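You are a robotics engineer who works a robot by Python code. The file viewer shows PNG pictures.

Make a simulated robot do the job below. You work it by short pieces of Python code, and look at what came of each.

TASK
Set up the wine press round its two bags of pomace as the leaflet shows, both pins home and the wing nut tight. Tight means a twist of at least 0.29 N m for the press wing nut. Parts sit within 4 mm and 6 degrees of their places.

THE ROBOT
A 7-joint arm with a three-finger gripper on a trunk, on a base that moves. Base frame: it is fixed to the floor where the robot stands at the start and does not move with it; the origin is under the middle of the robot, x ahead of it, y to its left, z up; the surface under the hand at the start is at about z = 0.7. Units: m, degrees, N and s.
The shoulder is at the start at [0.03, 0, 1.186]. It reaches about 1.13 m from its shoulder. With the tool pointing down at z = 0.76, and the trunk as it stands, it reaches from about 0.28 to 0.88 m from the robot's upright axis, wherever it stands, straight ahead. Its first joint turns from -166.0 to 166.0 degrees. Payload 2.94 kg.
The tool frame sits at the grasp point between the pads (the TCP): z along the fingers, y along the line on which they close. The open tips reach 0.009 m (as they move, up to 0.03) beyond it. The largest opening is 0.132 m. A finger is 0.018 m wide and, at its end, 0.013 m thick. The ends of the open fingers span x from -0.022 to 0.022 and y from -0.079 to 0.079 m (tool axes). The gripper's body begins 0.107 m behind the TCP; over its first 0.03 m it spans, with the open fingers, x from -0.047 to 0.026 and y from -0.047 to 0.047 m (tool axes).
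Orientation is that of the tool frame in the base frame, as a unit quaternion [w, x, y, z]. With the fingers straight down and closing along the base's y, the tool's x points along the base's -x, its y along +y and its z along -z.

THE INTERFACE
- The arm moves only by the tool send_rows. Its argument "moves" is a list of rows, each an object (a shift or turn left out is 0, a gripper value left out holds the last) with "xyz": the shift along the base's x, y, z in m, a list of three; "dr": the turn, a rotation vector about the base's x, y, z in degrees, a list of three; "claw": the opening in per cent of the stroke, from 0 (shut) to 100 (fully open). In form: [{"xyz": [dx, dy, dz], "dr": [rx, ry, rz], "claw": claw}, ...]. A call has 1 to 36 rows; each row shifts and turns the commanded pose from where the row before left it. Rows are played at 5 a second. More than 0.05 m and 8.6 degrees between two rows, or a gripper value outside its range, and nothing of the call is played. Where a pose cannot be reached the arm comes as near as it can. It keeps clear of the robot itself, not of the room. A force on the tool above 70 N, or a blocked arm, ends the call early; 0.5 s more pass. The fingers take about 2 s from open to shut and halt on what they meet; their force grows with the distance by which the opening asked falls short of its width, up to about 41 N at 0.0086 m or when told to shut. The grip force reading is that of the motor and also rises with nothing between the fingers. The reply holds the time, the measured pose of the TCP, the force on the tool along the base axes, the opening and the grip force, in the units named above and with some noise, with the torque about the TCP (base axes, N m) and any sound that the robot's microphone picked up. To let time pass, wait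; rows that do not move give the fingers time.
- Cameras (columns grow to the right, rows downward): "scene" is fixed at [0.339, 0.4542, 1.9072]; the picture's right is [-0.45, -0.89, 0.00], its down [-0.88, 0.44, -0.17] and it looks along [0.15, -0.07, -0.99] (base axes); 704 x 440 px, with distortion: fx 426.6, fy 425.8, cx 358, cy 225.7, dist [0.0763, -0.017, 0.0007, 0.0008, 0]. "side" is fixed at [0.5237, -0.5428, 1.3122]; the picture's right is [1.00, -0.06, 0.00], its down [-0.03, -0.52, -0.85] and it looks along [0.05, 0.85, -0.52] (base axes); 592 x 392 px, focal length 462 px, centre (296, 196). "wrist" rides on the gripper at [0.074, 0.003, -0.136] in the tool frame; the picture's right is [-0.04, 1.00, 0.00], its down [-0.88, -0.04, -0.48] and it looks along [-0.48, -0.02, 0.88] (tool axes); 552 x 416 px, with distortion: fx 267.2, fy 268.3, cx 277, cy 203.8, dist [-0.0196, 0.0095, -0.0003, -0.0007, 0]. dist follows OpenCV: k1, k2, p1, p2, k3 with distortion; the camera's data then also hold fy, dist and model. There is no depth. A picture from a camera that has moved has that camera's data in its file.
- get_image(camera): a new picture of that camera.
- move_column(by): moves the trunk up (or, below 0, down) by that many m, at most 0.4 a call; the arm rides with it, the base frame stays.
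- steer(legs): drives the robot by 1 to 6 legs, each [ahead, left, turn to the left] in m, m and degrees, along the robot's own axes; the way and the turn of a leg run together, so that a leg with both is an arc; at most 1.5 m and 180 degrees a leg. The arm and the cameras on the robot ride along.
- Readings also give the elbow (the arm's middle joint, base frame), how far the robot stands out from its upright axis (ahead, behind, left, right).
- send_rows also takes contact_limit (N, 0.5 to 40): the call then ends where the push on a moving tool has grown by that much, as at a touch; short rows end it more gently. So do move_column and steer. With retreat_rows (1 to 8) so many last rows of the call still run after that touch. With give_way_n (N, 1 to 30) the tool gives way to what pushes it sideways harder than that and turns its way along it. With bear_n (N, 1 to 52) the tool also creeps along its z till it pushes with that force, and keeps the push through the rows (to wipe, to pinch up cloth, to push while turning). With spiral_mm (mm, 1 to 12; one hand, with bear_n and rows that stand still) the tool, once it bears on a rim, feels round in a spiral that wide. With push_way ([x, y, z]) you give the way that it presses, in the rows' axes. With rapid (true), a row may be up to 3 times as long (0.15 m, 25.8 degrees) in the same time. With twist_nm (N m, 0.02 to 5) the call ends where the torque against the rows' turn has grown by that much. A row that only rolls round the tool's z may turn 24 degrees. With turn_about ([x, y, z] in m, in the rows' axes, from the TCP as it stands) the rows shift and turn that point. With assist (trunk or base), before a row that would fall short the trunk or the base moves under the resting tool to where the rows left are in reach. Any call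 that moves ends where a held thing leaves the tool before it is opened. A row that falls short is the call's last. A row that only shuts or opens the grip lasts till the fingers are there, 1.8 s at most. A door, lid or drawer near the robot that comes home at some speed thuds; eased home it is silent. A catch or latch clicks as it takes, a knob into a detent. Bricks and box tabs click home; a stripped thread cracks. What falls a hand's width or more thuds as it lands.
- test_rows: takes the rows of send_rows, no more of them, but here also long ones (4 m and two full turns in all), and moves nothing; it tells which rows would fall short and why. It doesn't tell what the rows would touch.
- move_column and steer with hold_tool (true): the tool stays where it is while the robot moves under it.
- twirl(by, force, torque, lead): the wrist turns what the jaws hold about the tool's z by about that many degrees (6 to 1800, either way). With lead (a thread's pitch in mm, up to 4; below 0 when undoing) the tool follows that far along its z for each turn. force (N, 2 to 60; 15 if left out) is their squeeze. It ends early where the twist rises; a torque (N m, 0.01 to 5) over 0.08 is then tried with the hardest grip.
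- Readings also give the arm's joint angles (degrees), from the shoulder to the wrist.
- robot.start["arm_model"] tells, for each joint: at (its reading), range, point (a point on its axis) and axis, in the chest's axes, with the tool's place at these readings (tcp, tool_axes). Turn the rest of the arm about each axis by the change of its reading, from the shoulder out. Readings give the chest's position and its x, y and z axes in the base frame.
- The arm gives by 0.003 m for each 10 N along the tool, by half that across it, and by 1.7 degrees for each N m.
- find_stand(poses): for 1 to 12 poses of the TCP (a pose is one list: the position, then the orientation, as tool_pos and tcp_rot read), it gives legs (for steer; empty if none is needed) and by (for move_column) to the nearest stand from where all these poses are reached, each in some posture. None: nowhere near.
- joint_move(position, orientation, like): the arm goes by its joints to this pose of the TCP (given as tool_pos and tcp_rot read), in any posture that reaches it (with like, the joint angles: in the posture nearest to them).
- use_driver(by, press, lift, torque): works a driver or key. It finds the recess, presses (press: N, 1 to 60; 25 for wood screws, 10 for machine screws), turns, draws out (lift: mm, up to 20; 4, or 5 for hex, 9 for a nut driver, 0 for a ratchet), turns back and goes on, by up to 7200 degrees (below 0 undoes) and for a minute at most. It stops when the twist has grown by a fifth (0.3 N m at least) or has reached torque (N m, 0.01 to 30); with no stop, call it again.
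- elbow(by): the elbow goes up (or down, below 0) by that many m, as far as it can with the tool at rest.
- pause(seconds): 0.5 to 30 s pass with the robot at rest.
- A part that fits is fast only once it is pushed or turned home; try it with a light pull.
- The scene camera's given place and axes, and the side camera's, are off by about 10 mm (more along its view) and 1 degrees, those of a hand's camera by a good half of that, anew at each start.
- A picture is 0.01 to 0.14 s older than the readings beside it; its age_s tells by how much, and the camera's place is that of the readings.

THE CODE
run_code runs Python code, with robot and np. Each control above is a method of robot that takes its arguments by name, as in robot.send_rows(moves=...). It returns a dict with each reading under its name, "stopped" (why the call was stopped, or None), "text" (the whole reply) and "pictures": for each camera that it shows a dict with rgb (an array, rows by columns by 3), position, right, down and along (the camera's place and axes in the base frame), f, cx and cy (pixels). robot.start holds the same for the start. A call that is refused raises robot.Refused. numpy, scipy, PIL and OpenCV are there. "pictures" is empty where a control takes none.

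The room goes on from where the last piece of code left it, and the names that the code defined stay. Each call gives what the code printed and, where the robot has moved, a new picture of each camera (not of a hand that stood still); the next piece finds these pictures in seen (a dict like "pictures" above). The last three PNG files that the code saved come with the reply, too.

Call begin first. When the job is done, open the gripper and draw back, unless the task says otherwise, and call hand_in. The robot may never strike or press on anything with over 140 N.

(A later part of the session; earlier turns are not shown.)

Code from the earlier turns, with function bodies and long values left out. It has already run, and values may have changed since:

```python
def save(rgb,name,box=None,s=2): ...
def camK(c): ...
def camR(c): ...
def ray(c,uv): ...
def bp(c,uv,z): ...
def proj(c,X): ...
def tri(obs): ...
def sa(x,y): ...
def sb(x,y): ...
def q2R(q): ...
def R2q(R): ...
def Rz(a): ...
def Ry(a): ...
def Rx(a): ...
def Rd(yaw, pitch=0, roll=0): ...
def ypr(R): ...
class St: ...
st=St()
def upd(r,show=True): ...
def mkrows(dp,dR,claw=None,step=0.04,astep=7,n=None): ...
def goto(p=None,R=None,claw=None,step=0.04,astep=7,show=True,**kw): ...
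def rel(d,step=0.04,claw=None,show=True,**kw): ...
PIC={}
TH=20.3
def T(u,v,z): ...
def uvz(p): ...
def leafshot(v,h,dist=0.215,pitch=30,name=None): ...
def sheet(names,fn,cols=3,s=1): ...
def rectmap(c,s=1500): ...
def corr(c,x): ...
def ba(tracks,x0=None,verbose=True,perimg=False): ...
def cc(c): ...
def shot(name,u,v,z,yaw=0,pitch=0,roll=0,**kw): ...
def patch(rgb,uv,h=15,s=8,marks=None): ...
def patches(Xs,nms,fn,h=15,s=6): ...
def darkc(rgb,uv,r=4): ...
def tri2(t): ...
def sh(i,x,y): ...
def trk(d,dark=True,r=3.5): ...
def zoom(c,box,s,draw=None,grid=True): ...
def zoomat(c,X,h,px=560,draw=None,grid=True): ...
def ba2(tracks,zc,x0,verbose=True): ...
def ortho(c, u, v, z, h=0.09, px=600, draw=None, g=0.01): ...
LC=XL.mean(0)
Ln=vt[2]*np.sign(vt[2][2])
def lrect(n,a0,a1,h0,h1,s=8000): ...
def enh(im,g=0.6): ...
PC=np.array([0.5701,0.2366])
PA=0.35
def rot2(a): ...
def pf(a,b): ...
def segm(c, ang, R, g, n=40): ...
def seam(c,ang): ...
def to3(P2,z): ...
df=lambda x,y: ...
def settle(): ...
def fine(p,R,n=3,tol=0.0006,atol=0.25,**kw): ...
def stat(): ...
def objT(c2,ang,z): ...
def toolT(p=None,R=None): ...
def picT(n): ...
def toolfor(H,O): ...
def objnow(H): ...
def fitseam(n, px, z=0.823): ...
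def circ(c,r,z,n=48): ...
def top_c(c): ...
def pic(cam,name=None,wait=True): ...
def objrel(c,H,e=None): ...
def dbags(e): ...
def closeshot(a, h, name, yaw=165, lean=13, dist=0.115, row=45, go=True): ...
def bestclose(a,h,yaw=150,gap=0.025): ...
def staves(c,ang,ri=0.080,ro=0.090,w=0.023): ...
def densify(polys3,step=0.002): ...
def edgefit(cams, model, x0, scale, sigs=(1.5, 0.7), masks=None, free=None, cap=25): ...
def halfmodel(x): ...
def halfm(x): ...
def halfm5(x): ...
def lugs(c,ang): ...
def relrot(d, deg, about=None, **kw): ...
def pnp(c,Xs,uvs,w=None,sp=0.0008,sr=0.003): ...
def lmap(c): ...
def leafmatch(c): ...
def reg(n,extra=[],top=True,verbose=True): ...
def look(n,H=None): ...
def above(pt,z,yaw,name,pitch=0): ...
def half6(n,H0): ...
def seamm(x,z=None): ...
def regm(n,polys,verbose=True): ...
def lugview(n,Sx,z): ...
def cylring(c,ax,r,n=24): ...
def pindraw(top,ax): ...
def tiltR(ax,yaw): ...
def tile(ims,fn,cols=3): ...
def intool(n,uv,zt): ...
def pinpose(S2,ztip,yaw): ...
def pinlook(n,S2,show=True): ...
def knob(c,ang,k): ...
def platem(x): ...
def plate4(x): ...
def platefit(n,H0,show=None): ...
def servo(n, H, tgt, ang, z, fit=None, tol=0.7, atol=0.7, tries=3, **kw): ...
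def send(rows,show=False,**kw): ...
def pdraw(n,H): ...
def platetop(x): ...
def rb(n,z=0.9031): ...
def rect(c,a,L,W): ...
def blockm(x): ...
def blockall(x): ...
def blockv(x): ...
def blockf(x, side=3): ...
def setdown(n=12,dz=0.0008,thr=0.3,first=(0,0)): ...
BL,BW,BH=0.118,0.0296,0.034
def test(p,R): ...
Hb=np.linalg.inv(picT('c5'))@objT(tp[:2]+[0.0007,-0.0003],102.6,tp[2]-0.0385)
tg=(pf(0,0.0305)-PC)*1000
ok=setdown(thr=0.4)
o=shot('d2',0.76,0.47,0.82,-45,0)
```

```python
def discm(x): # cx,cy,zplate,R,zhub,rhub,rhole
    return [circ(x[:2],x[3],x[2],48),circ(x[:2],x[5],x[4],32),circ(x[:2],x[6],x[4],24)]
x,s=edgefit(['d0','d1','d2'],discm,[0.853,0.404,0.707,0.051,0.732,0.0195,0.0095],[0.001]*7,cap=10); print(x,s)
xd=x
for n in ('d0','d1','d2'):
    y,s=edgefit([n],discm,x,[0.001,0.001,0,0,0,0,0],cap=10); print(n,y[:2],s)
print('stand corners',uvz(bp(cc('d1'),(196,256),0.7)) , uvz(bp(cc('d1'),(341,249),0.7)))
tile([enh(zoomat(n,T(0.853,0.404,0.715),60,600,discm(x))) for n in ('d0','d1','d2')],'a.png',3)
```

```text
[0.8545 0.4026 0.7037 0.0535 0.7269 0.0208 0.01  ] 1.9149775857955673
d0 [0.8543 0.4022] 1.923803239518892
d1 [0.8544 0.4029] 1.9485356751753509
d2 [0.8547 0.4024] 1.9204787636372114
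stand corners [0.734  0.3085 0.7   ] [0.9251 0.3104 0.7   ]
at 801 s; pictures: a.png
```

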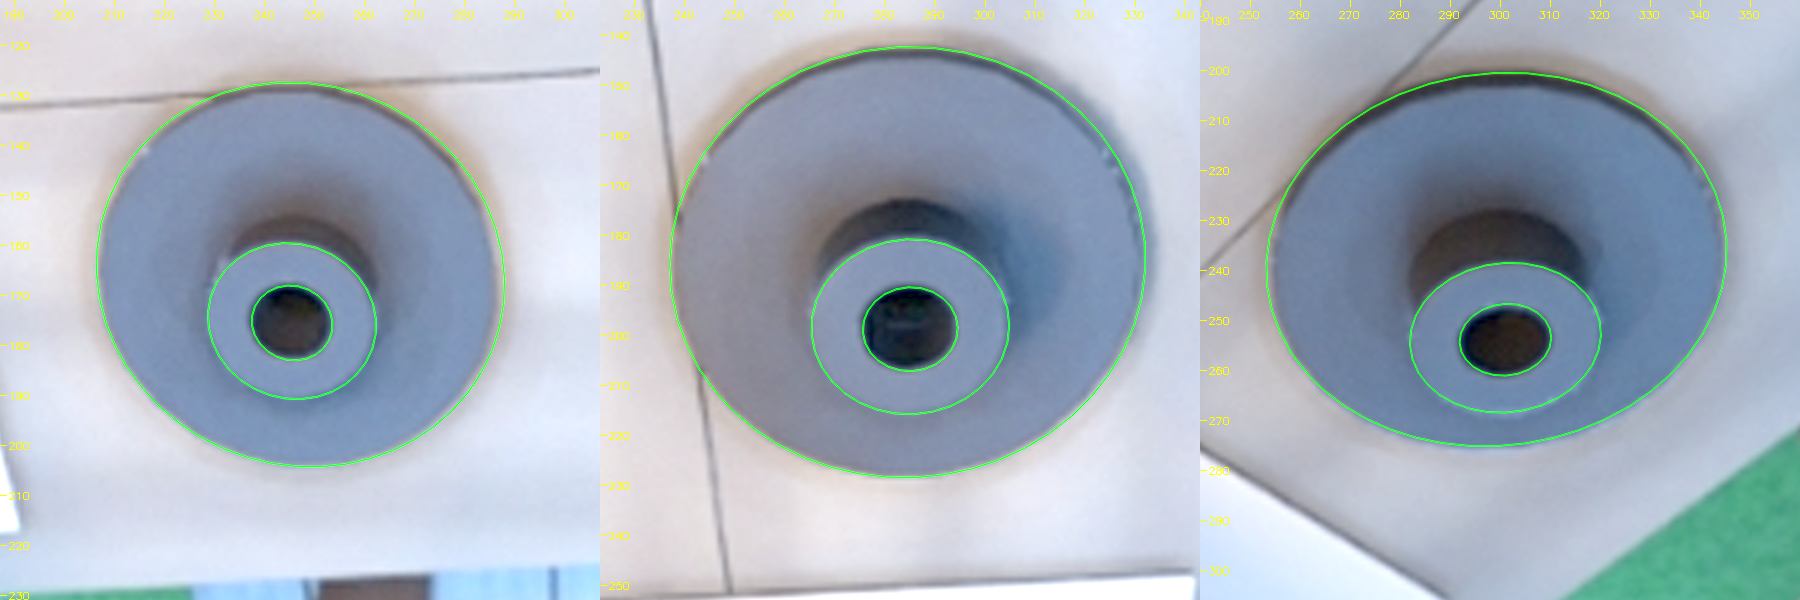

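```python
goto(T(0.8545,0.42,0.83),Rd(TH),claw=46)
goto(T(0.8545,0.4026,0.785),Rd(TH),step=0.02)
pic('wrist','d3')
y,s=edgefit(['d3'],lambda x:discm(x)[1:],xd,[0.001,0.001,0,0,0,0,0],cap=10); print(y[:2],s,uvz(PIC['d3']['tp']))
e=np.r_[y[:2],0.7415]-uvz(PIC['d3']['tp'])
rel(list(e),step=0.005,contact_limit=3); stat()
pic('wrist','d4')
y,s=edgefit(['d4'],lambda x:discm(x)[1:],xd,[0.001,0.001,0,0,0,0,0],cap=10); print(y[:2],s,uvz(PIC['d4']['tp']))
tile([enh(zoomat(n,T(0.853,0.404,0.715),100,700,discm(y))) for n in ('d3','d4')],'a.png',2)
```

```text
[0.8552 0.4033] 1.7942329814605993 [0.8548 0.4029 0.7837]
t 806.9 uvz [0.8527 0.4035 0.7431] ypr [0.4 0.1 0.1] Fuvz [-0.2  0.3 -0.2] M [ 0.01 -0.01 -0.06] w 0.0611 g 0.0  
[0.8536 0.4028] 1.78215740738573 [0.8526 0.4037 0.7429]
at 807 s; pictures: scene, wrist, side, a.png
```

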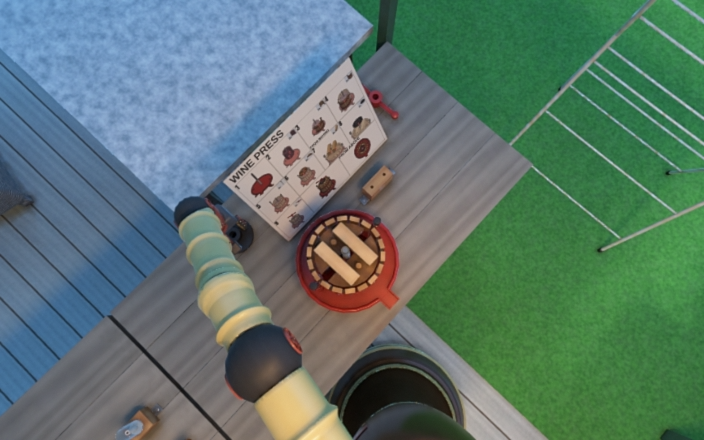

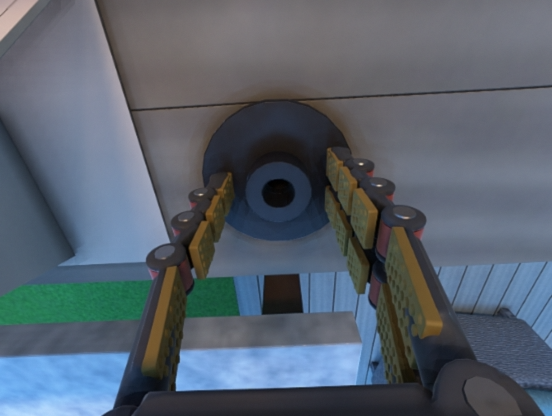

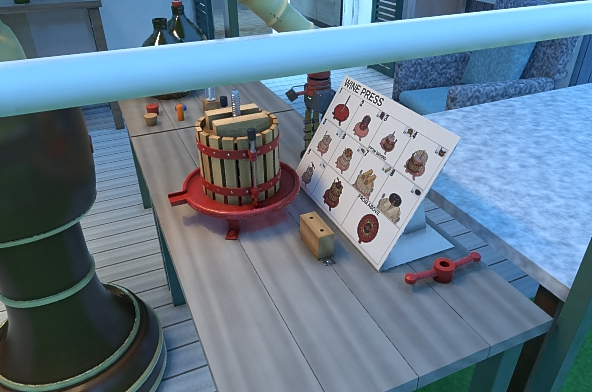

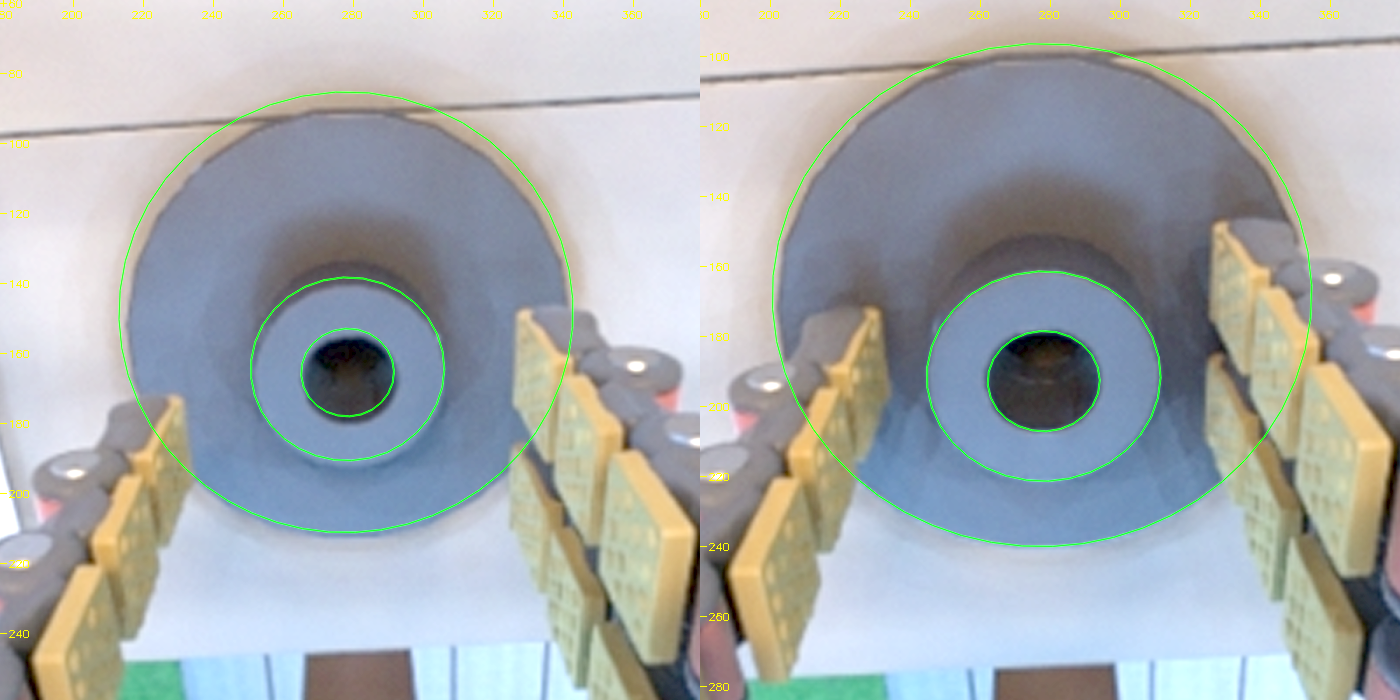

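```python
rel([0.001,-0.0008,-0.0015],step=0.002,contact_limit=3)
send([{'claw':34},{'claw':28},{},{}]); stat()
send([{'claw':0},{},{}]); stat()
pic('wrist','d5'); zg=PIC['d5']['tp'][2]
rel([0,0,0.01],step=0.003); stat()
rel([0,0.01,0.05],step=0.02); stat()
pic('wrist','d6'); tp=uvz(PIC['d6']['tp']); dz=tp[2]-zg
x0=xd.copy(); x0[:2]=tp[:2]; x0[2]+=dz; x0[4]+=dz
y,s=edgefit(['d6'],lambda x:discm(x)[1:],x0,[0.001,0.001,0,0,0,0,0],cap=10); print(((y[:2]-tp[:2])*1000).round(1),(y[4]-tp[2])*1000,s)
y2,s=edgefit(['d6'],lambda x:discm(x)[1:],y,[0.001,0.001,0,0,0.001,0,0],cap=10); print(((y2[:2]-tp[:2])*1000).round(1),(y2[4]-tp[2])*1000,s)
y[2]=0.707+dz; y[3]=0.052
tile([enh(zoom('d5',(180,80,380,280),4)),enh(zoom('d6',(180,80,380,280),4,discm(y)))],'a.png',2)
```

```text
t 809.8 uvz [0.8534 0.4017 0.7414] ypr [ 0.2 -0.2  0.2] Fuvz [-0.3 -0.2  0.3] M [-0.    0.02 -0.04] w 0.0407 g 16.0  
t 811.0 uvz [0.8533 0.4018 0.7414] ypr [ 0.2 -0.  -0.1] Fuvz [-0.4 -0.2  0.1] M [-0.02 -0.03  0.02] w 0.0404 g 39.7  
t 812.8 uvz [0.8535 0.4029 0.7491] ypr [ 0.2 -0.1  0. ] Fuvz [-0.2  0.3 -6. ] M [-0.02 -0.   -0.01] w 0.0404 g 39.3  
t 813.8 uvz [0.8563 0.4123 0.8018] ypr [ 0.2 -0.  -0.1] Fuvz [ 0.8 -0.4 -5.7] M [-0.02 -0.02 -0.03] w 0.0404 g 39.4  
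[0.3 1.1] -14.57075934140839 1.602352033160752
[0.3 1.1] -14.588279231079415 1.602351602635306
at 814 s; pictures: scene, wrist, side, a.png
```

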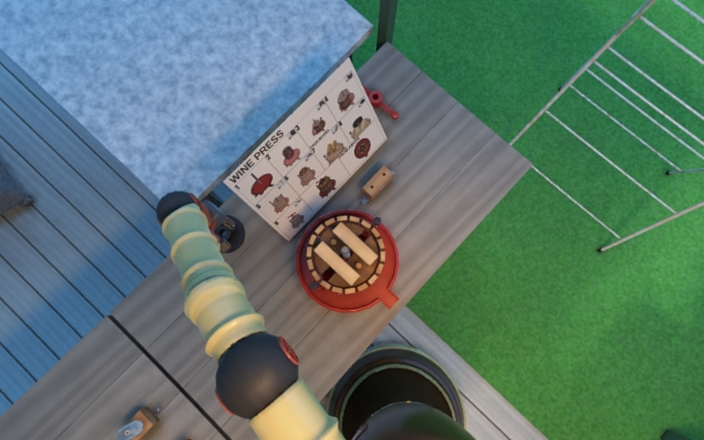

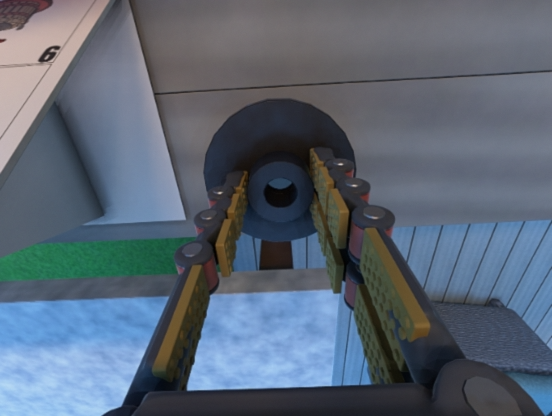

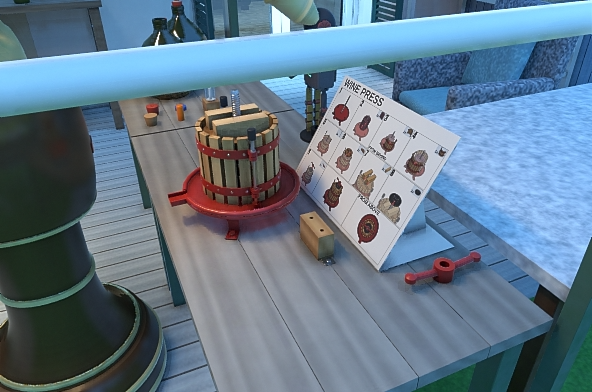

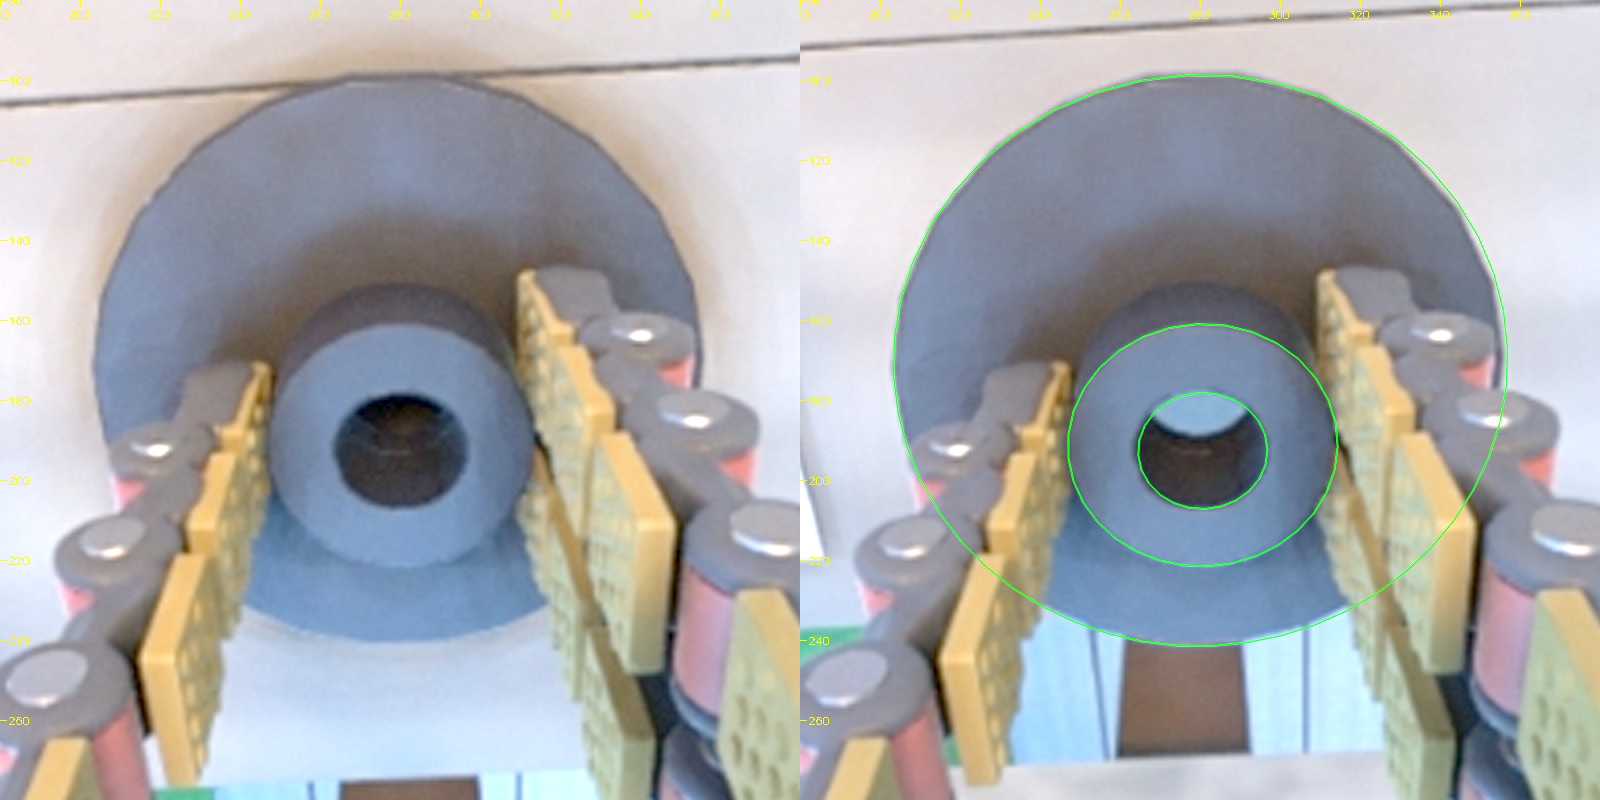

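```python
Hd=np.linalg.inv(picT('d6'))@objT(tp[:2]+[0.0003,0.0009],0,tp[2]-0.0415)
goto(T(0.80,0.46,0.90),None,step=0.03)
goto(T(0.68,0.44,1.06),None,step=0.03)
p,R=toolfor(Hd,objT(PC+[0.04,0.0],0,1.012)); goto(p,R,step=0.03)
pic('wrist','d7'); o=reg('d7'); objrel(o,Hd,np.zeros(3))
p,R=toolfor(Hd,objT(PC,0,1.003)); goto(p,R,step=0.01)
servo('d8',Hd,np.zeros(2),0,0.999,tol=0.6,atol=3,tries=3)
print(st.r['mean force'])
```

```text
reg d7 leaf 64 rms 0.11 other [] shift [-0.2  0.5  0.2] rot [-0.02  0.06  0.02]
obj rel mm [39.2 -0.6] z 1.0098 ang [ 0.1 -0.1  0.1] top [0. 0. 0.]
obj rel mm [-0.  1.] z 1.0041 ang [-0.4 -0.2  0.1] top [0. 0. 0.]
obj rel mm [-0.2 -0.1] z 0.9996 ang [-0.4 -0.1  0.1] top [0. 0. 0.]
[-0.07, -0.17, -6.34]
at 825 s; pictures: scene, wrist, side
```

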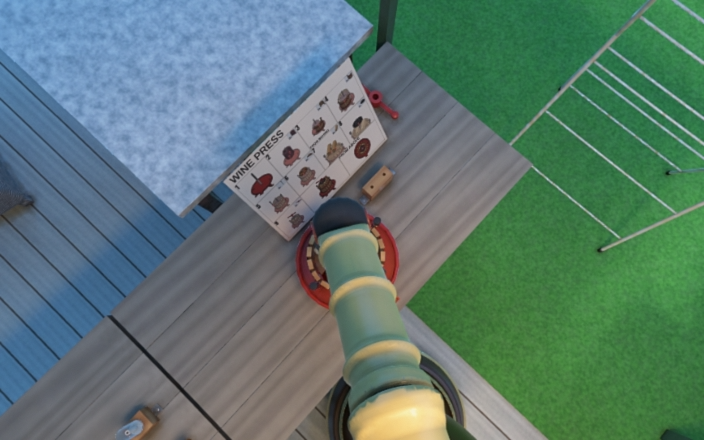

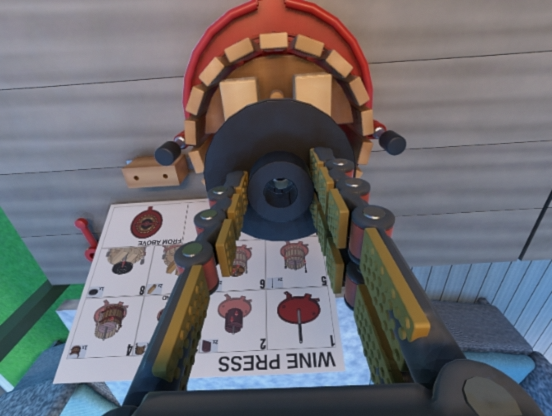

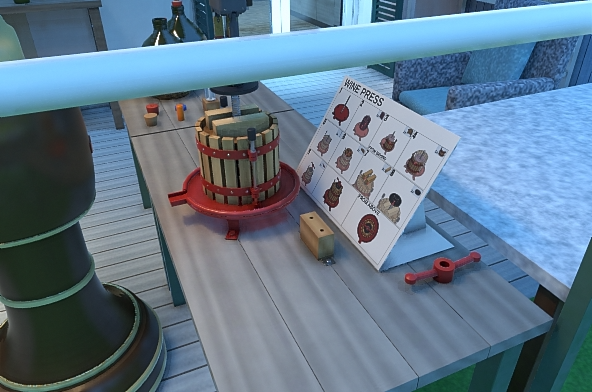

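```python
def down(dz,step=0.002,lim=4):
    n=int(np.ceil(dz/step))
    r=send([{'xyz':[0,0,-dz/n]}]*n+[{},{}],contact_limit=lim); return r
for dz in (0.012,0.012,0.016):
    r=down(dz)
    pic('wrist','d9'); o=reg('d9',top=False,verbose=False); objrel(o,Hd,np.zeros(3)); print(uvz(st.r['mean force']).round(1))
    if r['stopped']: break
```

```text
obj rel mm [ 0.7 -0.4] z 0.9875 ang [-0.5 -0.1  0.1] top [0. 0. 0.]
[-0.2  0.1 -6.2]
obj rel mm [0.5 0.9] z 0.9752 ang [-0.4 -0.2  0.1] top [0. 0. 0.]
[ 0.2 -0.1 -5.8]
obj rel mm [ 0.7 -0.5] z 0.959 ang [-0.4 -0.1  0.1] top [0. 0. 0.]
[ 0.1  0.2 -5.7]
at 832 s; pictures: scene, wrist, side
```

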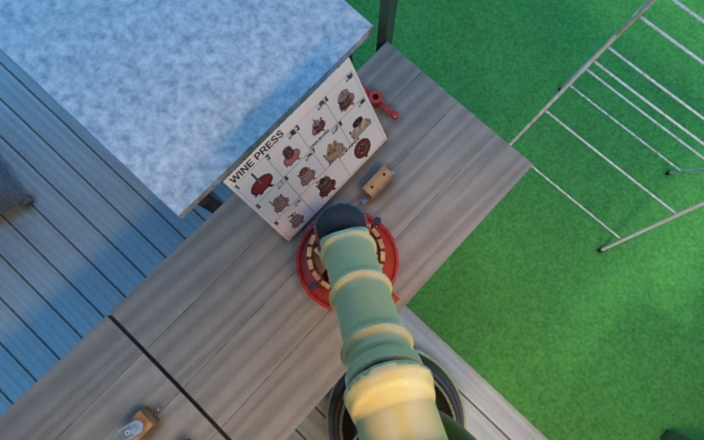

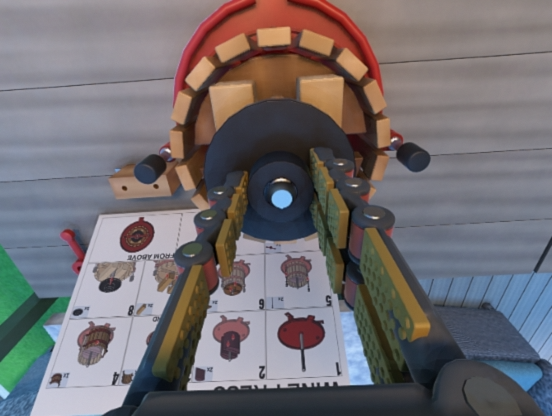

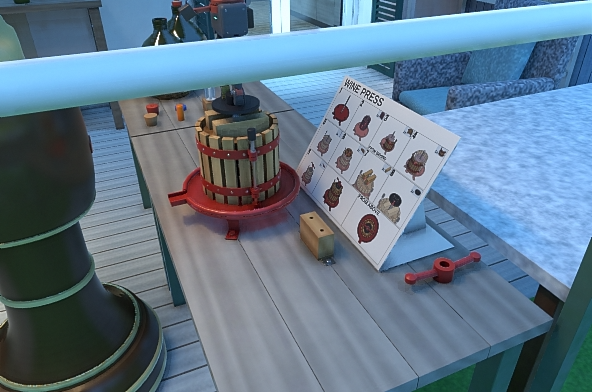

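```python
r=down(0.018)
print(objnow(Hd)[0], st.r['mean force'])
ok=setdown(thr=-0.5,n=10)
pic('wrist','d10'); o=reg('d10',top=False,verbose=False); objrel(o,Hd,np.zeros(3))
```

```text
[0.5702 0.2373 0.9407] [0.2, -0.3, -6.07]
[0.5707 0.2373 0.9812] [0.02, -0.32, -5.3]
[0.5705 0.2376 0.9812] [0.32, -0.14, -4.13]
[0.5703 0.2372 0.9812] [-0.06, 1.67, -1.53]
[0.5703 0.2371 0.9812] [0.12, 1.72, -0.73]
[0.5703 0.2369 0.9812] [-1.33, 1.27, 2.0]
obj rel mm [0.8 0.4] z 0.94 ang [-0.5 -0.2  0. ] top [0. 0. 0.]
at 839 s; pictures: scene, wrist, side
```

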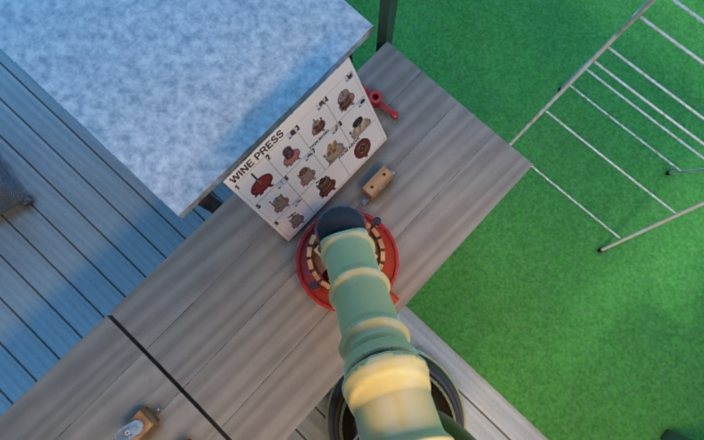

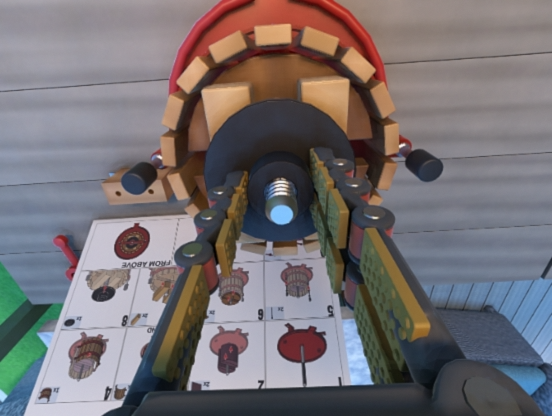

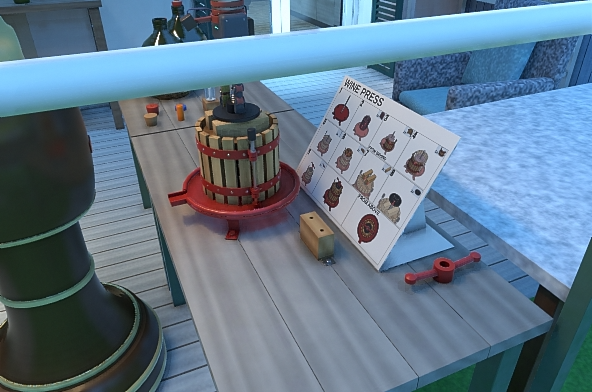

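```python
send([{'xyz':[0,0,0.0005]},{'claw':33},{},{'claw':46},{},{}]); stat()
rel([0,0,0.02],step=0.005,contact_limit=4)
rel([0,0,0.05],step=0.02)
send([{'claw':100}])
o=shot('d11',0.585,0.2366,1.04,0,0); o=reg('d11')
o=shot('d12',0.50,0.2366,1.02,0,25); o=reg('d12')
x0=np.array([*PC,0.945,0.052,0.965,0.0208,0.01])
y,s=edgefit(['d11','d12'],lambda x:discm(x)[:2],x0,[0.001,0.001,0.001,0,0.001,0,0],cap=10); print(((y[:2]-PC)*1000).round(1),y[2:],s)
tile([enh(zoomat(n,T(*PC,0.95),110,800,discm(y))) for n in ('d11','d12')],'a.png',2)
```

```text
t 841.1 uvz [0.5711 0.2361 0.9792] ypr [-0.3  0.3 -0.1] Fuvz [ 0.  -0.3  0.5] M [-0.04 -0.   -0.02] w 0.0604 g 0.1  
d11 [0.5867 0.2373 1.0371] [20.5 -0.1  0.2] [-0.03, -0.16, 0.23] None
reg d11 leaf 90 rms 0.19 other [[0.0, -0.3]] shift [-1.5  0.3 -0.1] rot [-0.11  0.04 -0.04]
d12 [0.4995 0.2367 1.0203] [20.2 25.  -0.2] [-0.1, -0.14, -0.13] None
reg d12 leaf 61 rms 0.08 other [[0.1, 0.0]] shift [-0.5  0.3  0.3] rot [ 0.08 -0.11 -0.05]
[ 0.7 -0.3] [0.9468 0.052  0.966  0.0208 0.01  ] 1.821748795173765
at 849 s; pictures: scene, wrist, side, a.png
```

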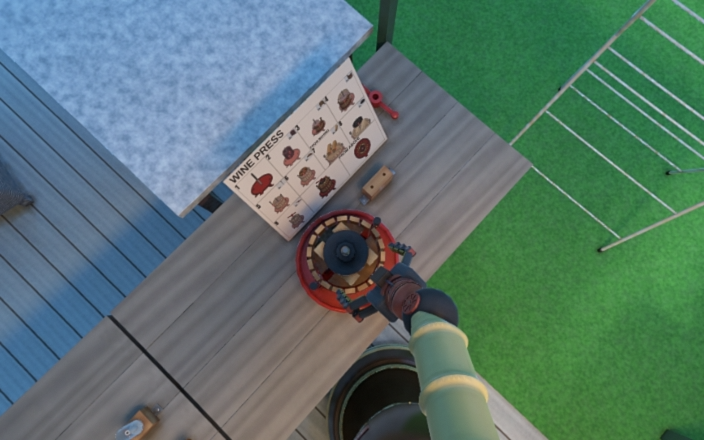

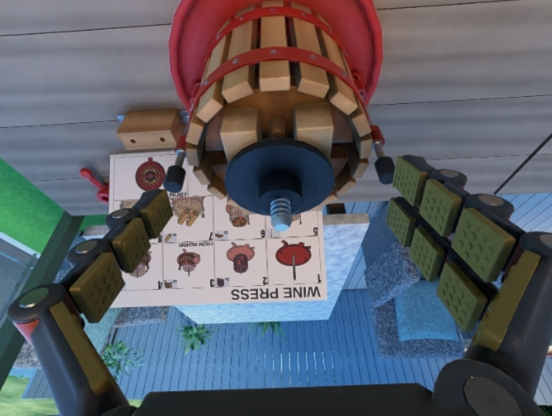

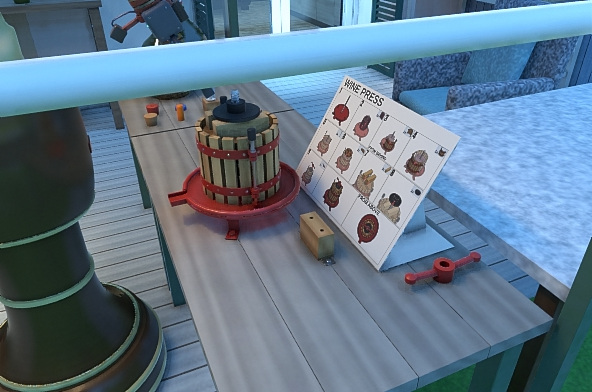

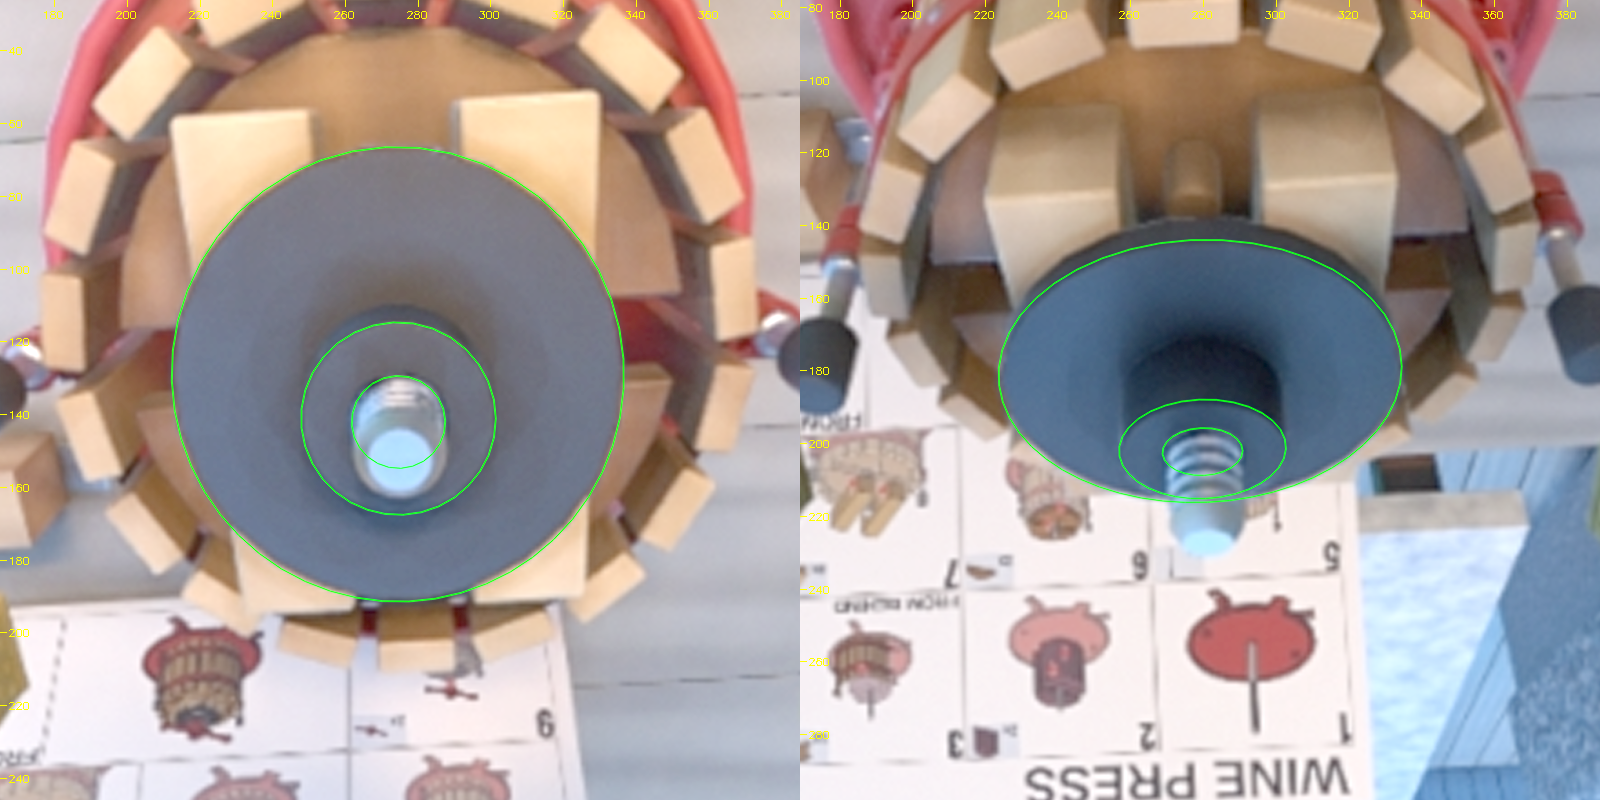

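```python
goto(T(0.60,0.40,1.08),Rd(TH))
r=robot.steer(legs=[[-0.02,0,0],[0,-0.47,0]]); upd(r,False); print(r['stopped'], r['robot x, y, heading'], uvz([*r['robot x, y, heading'][:2],0])); stat()
test(T(0.84,-0.165,0.745),Rd(TH)); test(T(0.84,-0.165,0.745),Rd(TH+90))
o=shot('n0',0.72,-0.2,0.95,0,0); reg('n0');
```

```text
None [0.0197, 0.0587, 21.2] [0.0388 0.0482 0.    ]
t 854.3 uvz [ 0.584  -0.0631  1.0828] ypr [ 0.5  0.2 -0.2] Fuvz [-0.2  0.5  1.2] M [-0.02  0.01  0.01] w 0.1316 g 0.2  
every row is in reach
every row is in reach
n0 [ 0.7205 -0.204   0.9471] [20.5 -0.3 -0.2] [0.6, -0.01, 0.02] None
reg n0 leaf 10 rms 0.17 other [] shift [-0.3  2.1 -0.4] rot [ 0.07  0.02 -0.08]
at 857 s; pictures: scene, wrist, side
```

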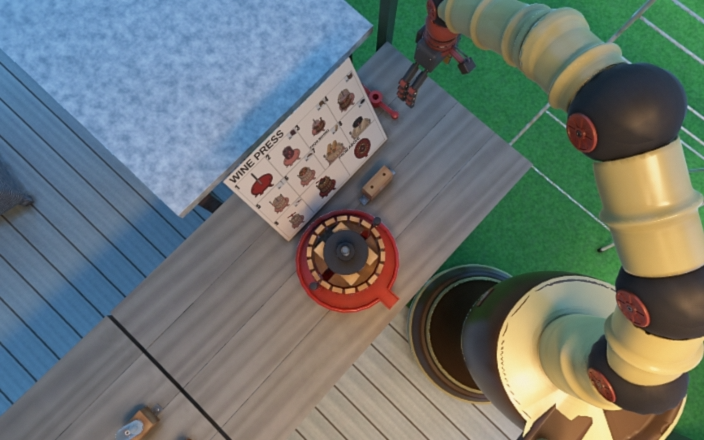

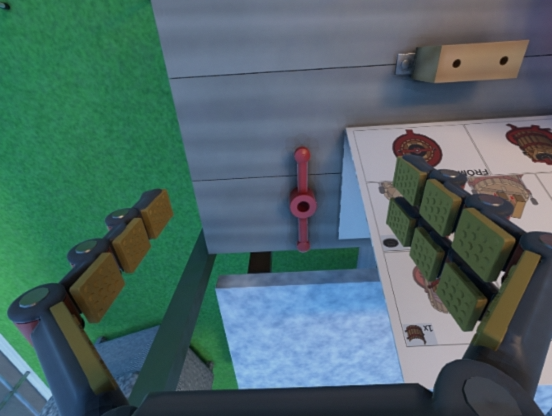

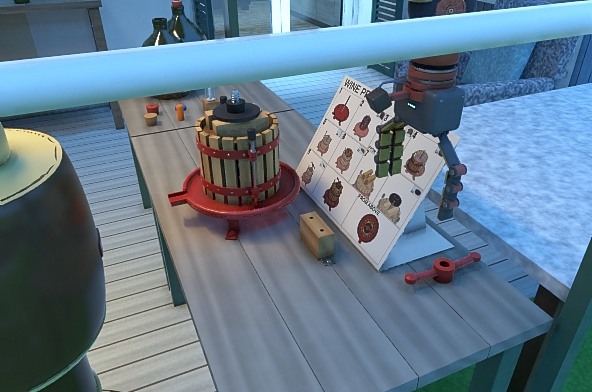

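```python
send([{'claw':60}])
o=shot('n1',0.74,-0.20,0.83,0,0)
o=shot('n2',0.80,-0.235,0.83,60,0)
o=shot('n3',0.845,-0.21,0.84,0,0)
for n in ('n1','n2','n3'):
    try: reg(n)
    except Exception as e: print(e)
tile([PIC[n]['rgb'] for n in ('n1','n2','n3')]+[enh(zoomat(n,T(0.84,-0.165,0.72),100,600)) for n in ('n1','n2','n3')],'a.png',3)
tile([ortho(n,0.84,-0.165,0.728,0.11,600) for n in ('n0','n1','n3')],'b.png',3)
```

```text
n1 [ 0.741  -0.201   0.8298] [20.3 -0.2  0.3] [-0.28, 0.36, 0.31] None
n2 [ 0.7989 -0.2327  0.8291] [80.3 -0.2 -0. ] [-0.03, -0.32, -0.19] None
n3 [ 0.8431 -0.2106  0.8405] [20.7  0.3 -0.1] [-0.34, 0.04, 0.04] None
reg n1 leaf 4 rms 0.2 other [] shift [-0.4  0.7 -0.1] rot [ 0.01  0.08 -0.1 ]
reg n2 leaf 4 rms 0.12 other [] shift [-0.   0.   0.2] rot [-0.06  0.02  0.02]
reg n3 leaf 1 rms 0.05 other [] shift [-0.2  0.3  0.2] rot [0.03 0.07 0.01]
at 868 s; pictures: scene, wrist, side, a.png, b.png
```

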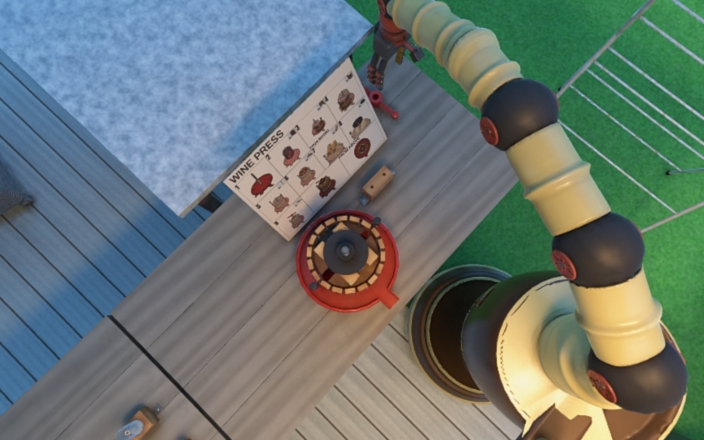

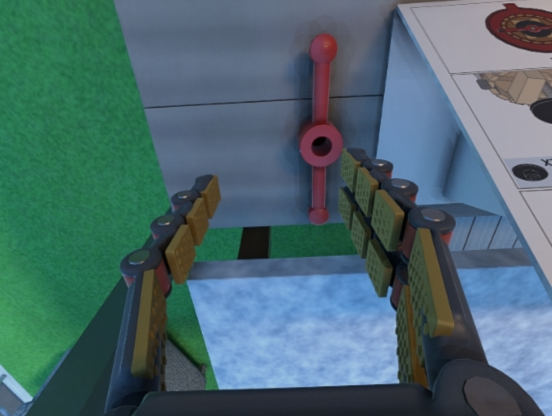

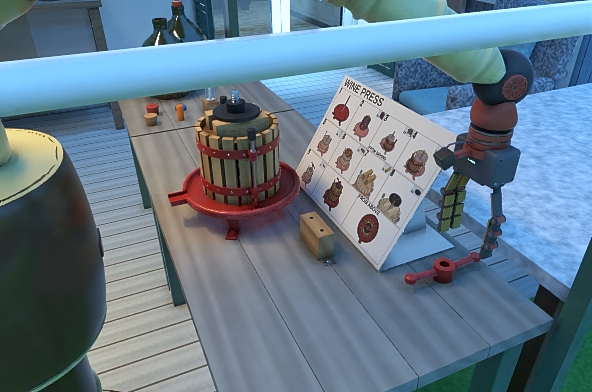

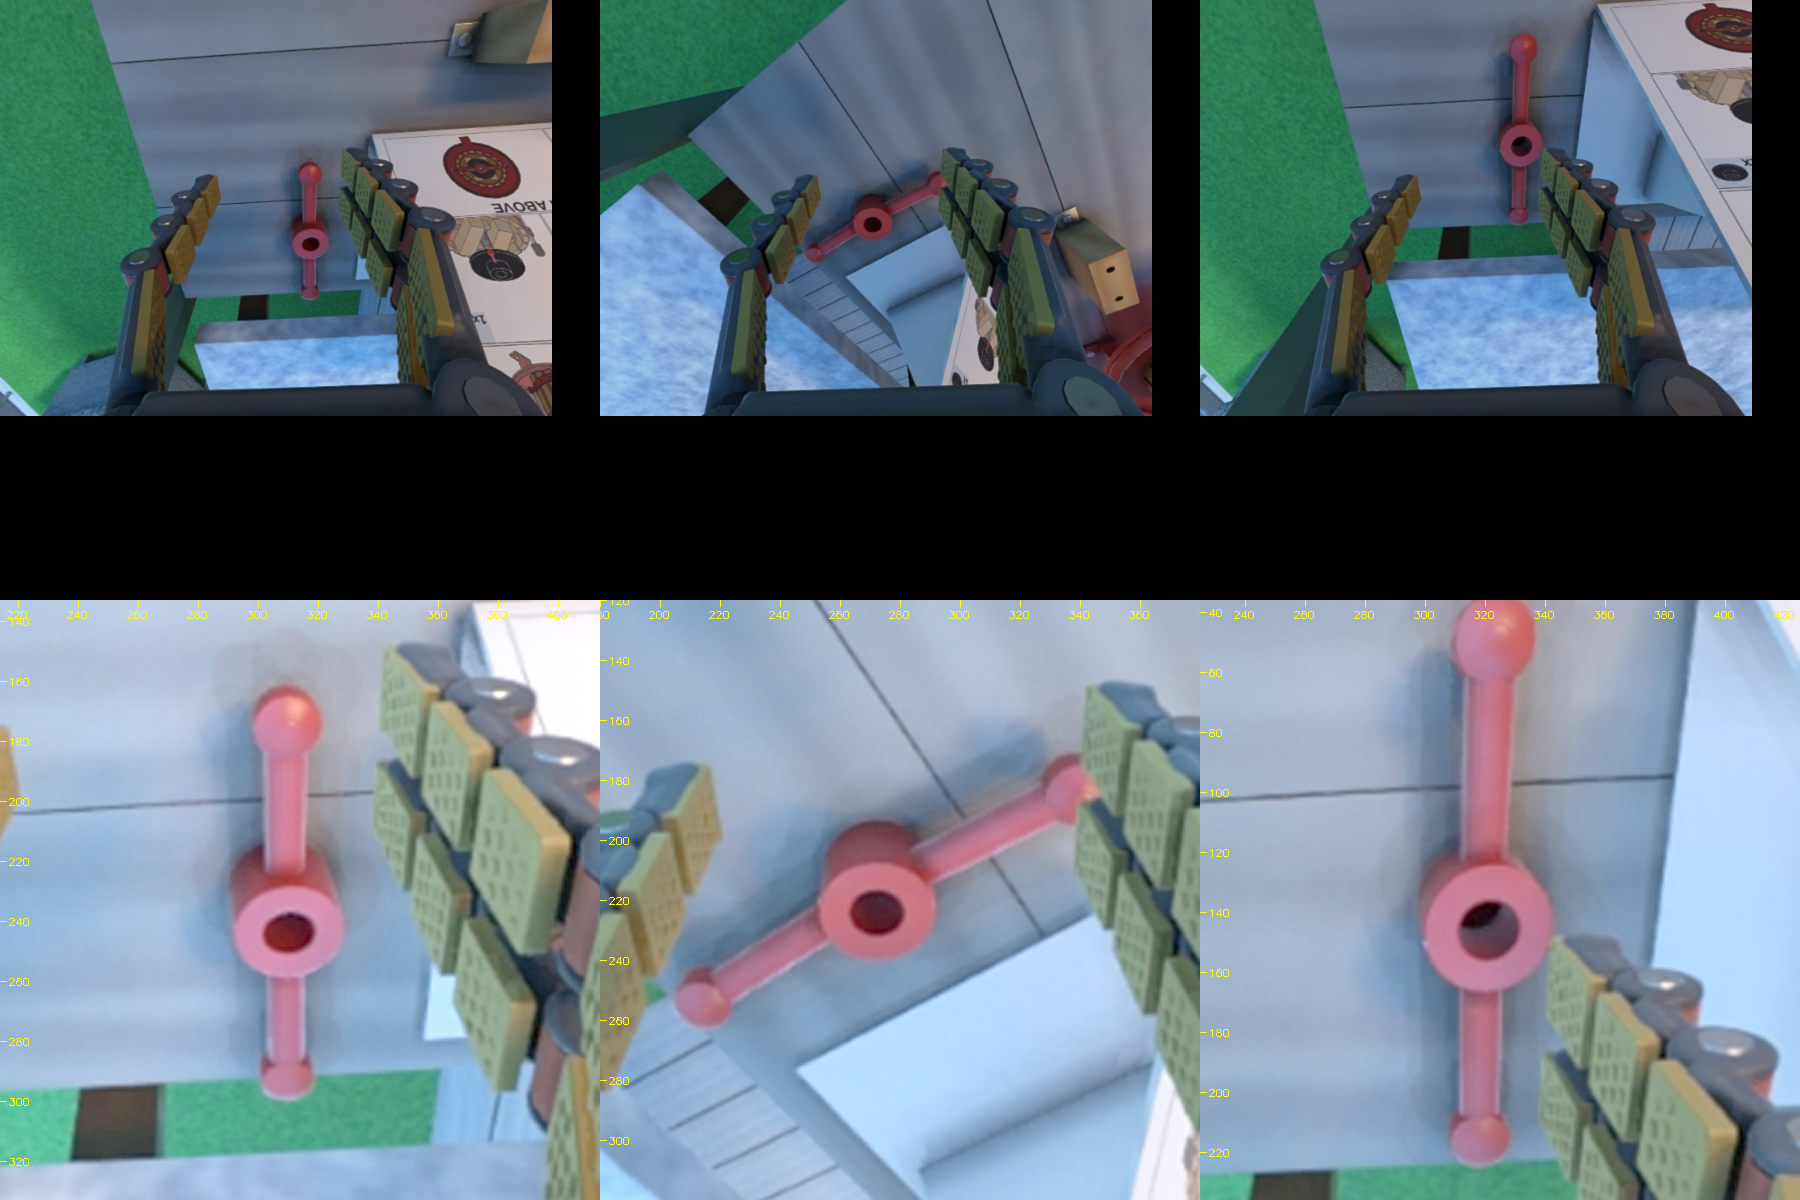

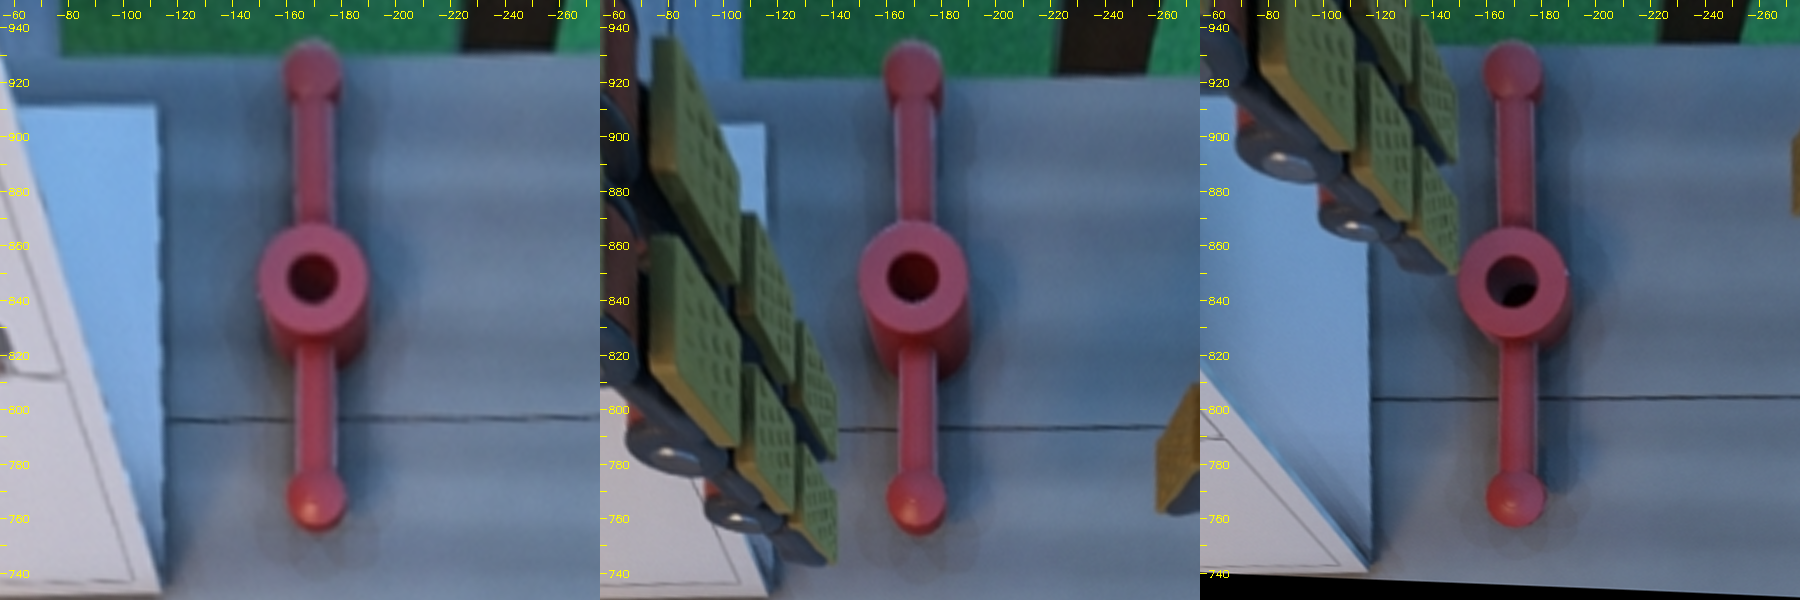

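```python
def nutm(x): # cx,cy,ztop,r,rhole
    return [circ(x[:2],x[3],x[2],32),circ(x[:2],x[4],x[2],24)]
x,s=edgefit(['n0','n1','n2','n3'],nutm,[0.845,-0.170,0.732,0.02,0.009],[0.001]*5,cap=10); print(x,s); xn=x
def onleaf(n,px):
    k=cc(n); o=k['position']; d=ray(k,px); d=d[1] if isinstance(d,tuple) else d
    return uvz(o+d*((LC-o)@Ln)/(d@Ln))
for n,px in (('n3',(397,5)),('n3',(470,140)),('n3',(548,280)),('n0',(345,128)),('n0',(372,240)),('n0',(406,385))): print(n,px,onleaf(n,px))
B1=tri2({'n1':(309.5,172.5),'n3':(323,47.5),'n0':(302,154.5)}); B2=tri2({'n1':(309.5,291.5),'n2':(214.5,252),'n3':(318.5,215)})
tile([enh(zoomat(n,T(*x[:2],x[2]),40,450,nutm(x))) for n in ('n0','n1','n2','n3')],'a.png',4)
print(st.r['joint angles'],st.r['elbow'])
tile([zoom(pic('side'),(380,40,560,300),4)],'b.png',1)
```

```text
[ 0.8459 -0.17    0.7311  0.02    0.0094] 2.2830641872837014
n3 (397, 5) [ 0.7387 -0.1083  0.707 ]
n3 (470, 140) [ 0.8126 -0.1081  0.8354]
n3 (548, 280) [ 0.8491 -0.1068  0.8989]
n0 (345, 128) [ 0.7387 -0.1093  0.707 ]
n0 (372, 240) [ 0.8218 -0.1069  0.8515]
n0 (406, 385) [ 0.8856 -0.1053  0.9624]
[ 0.7665 -0.1705  0.7259] [(0.3, 0.7), (-0.3, 0.2), (-0.0, -0.6)]
[ 0.926  -0.1691  0.7224] [(0.0, -0.7), (-0.3, 1.1), (-0.6, -0.2)]
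[21.1, 64.5, 12.9, 43.2, 1.4, 58.6, -21.3] [0.4756, 0.0709, 1.2885]
at 868 s; pictures: scene, wrist, side, a.png, b.png
```

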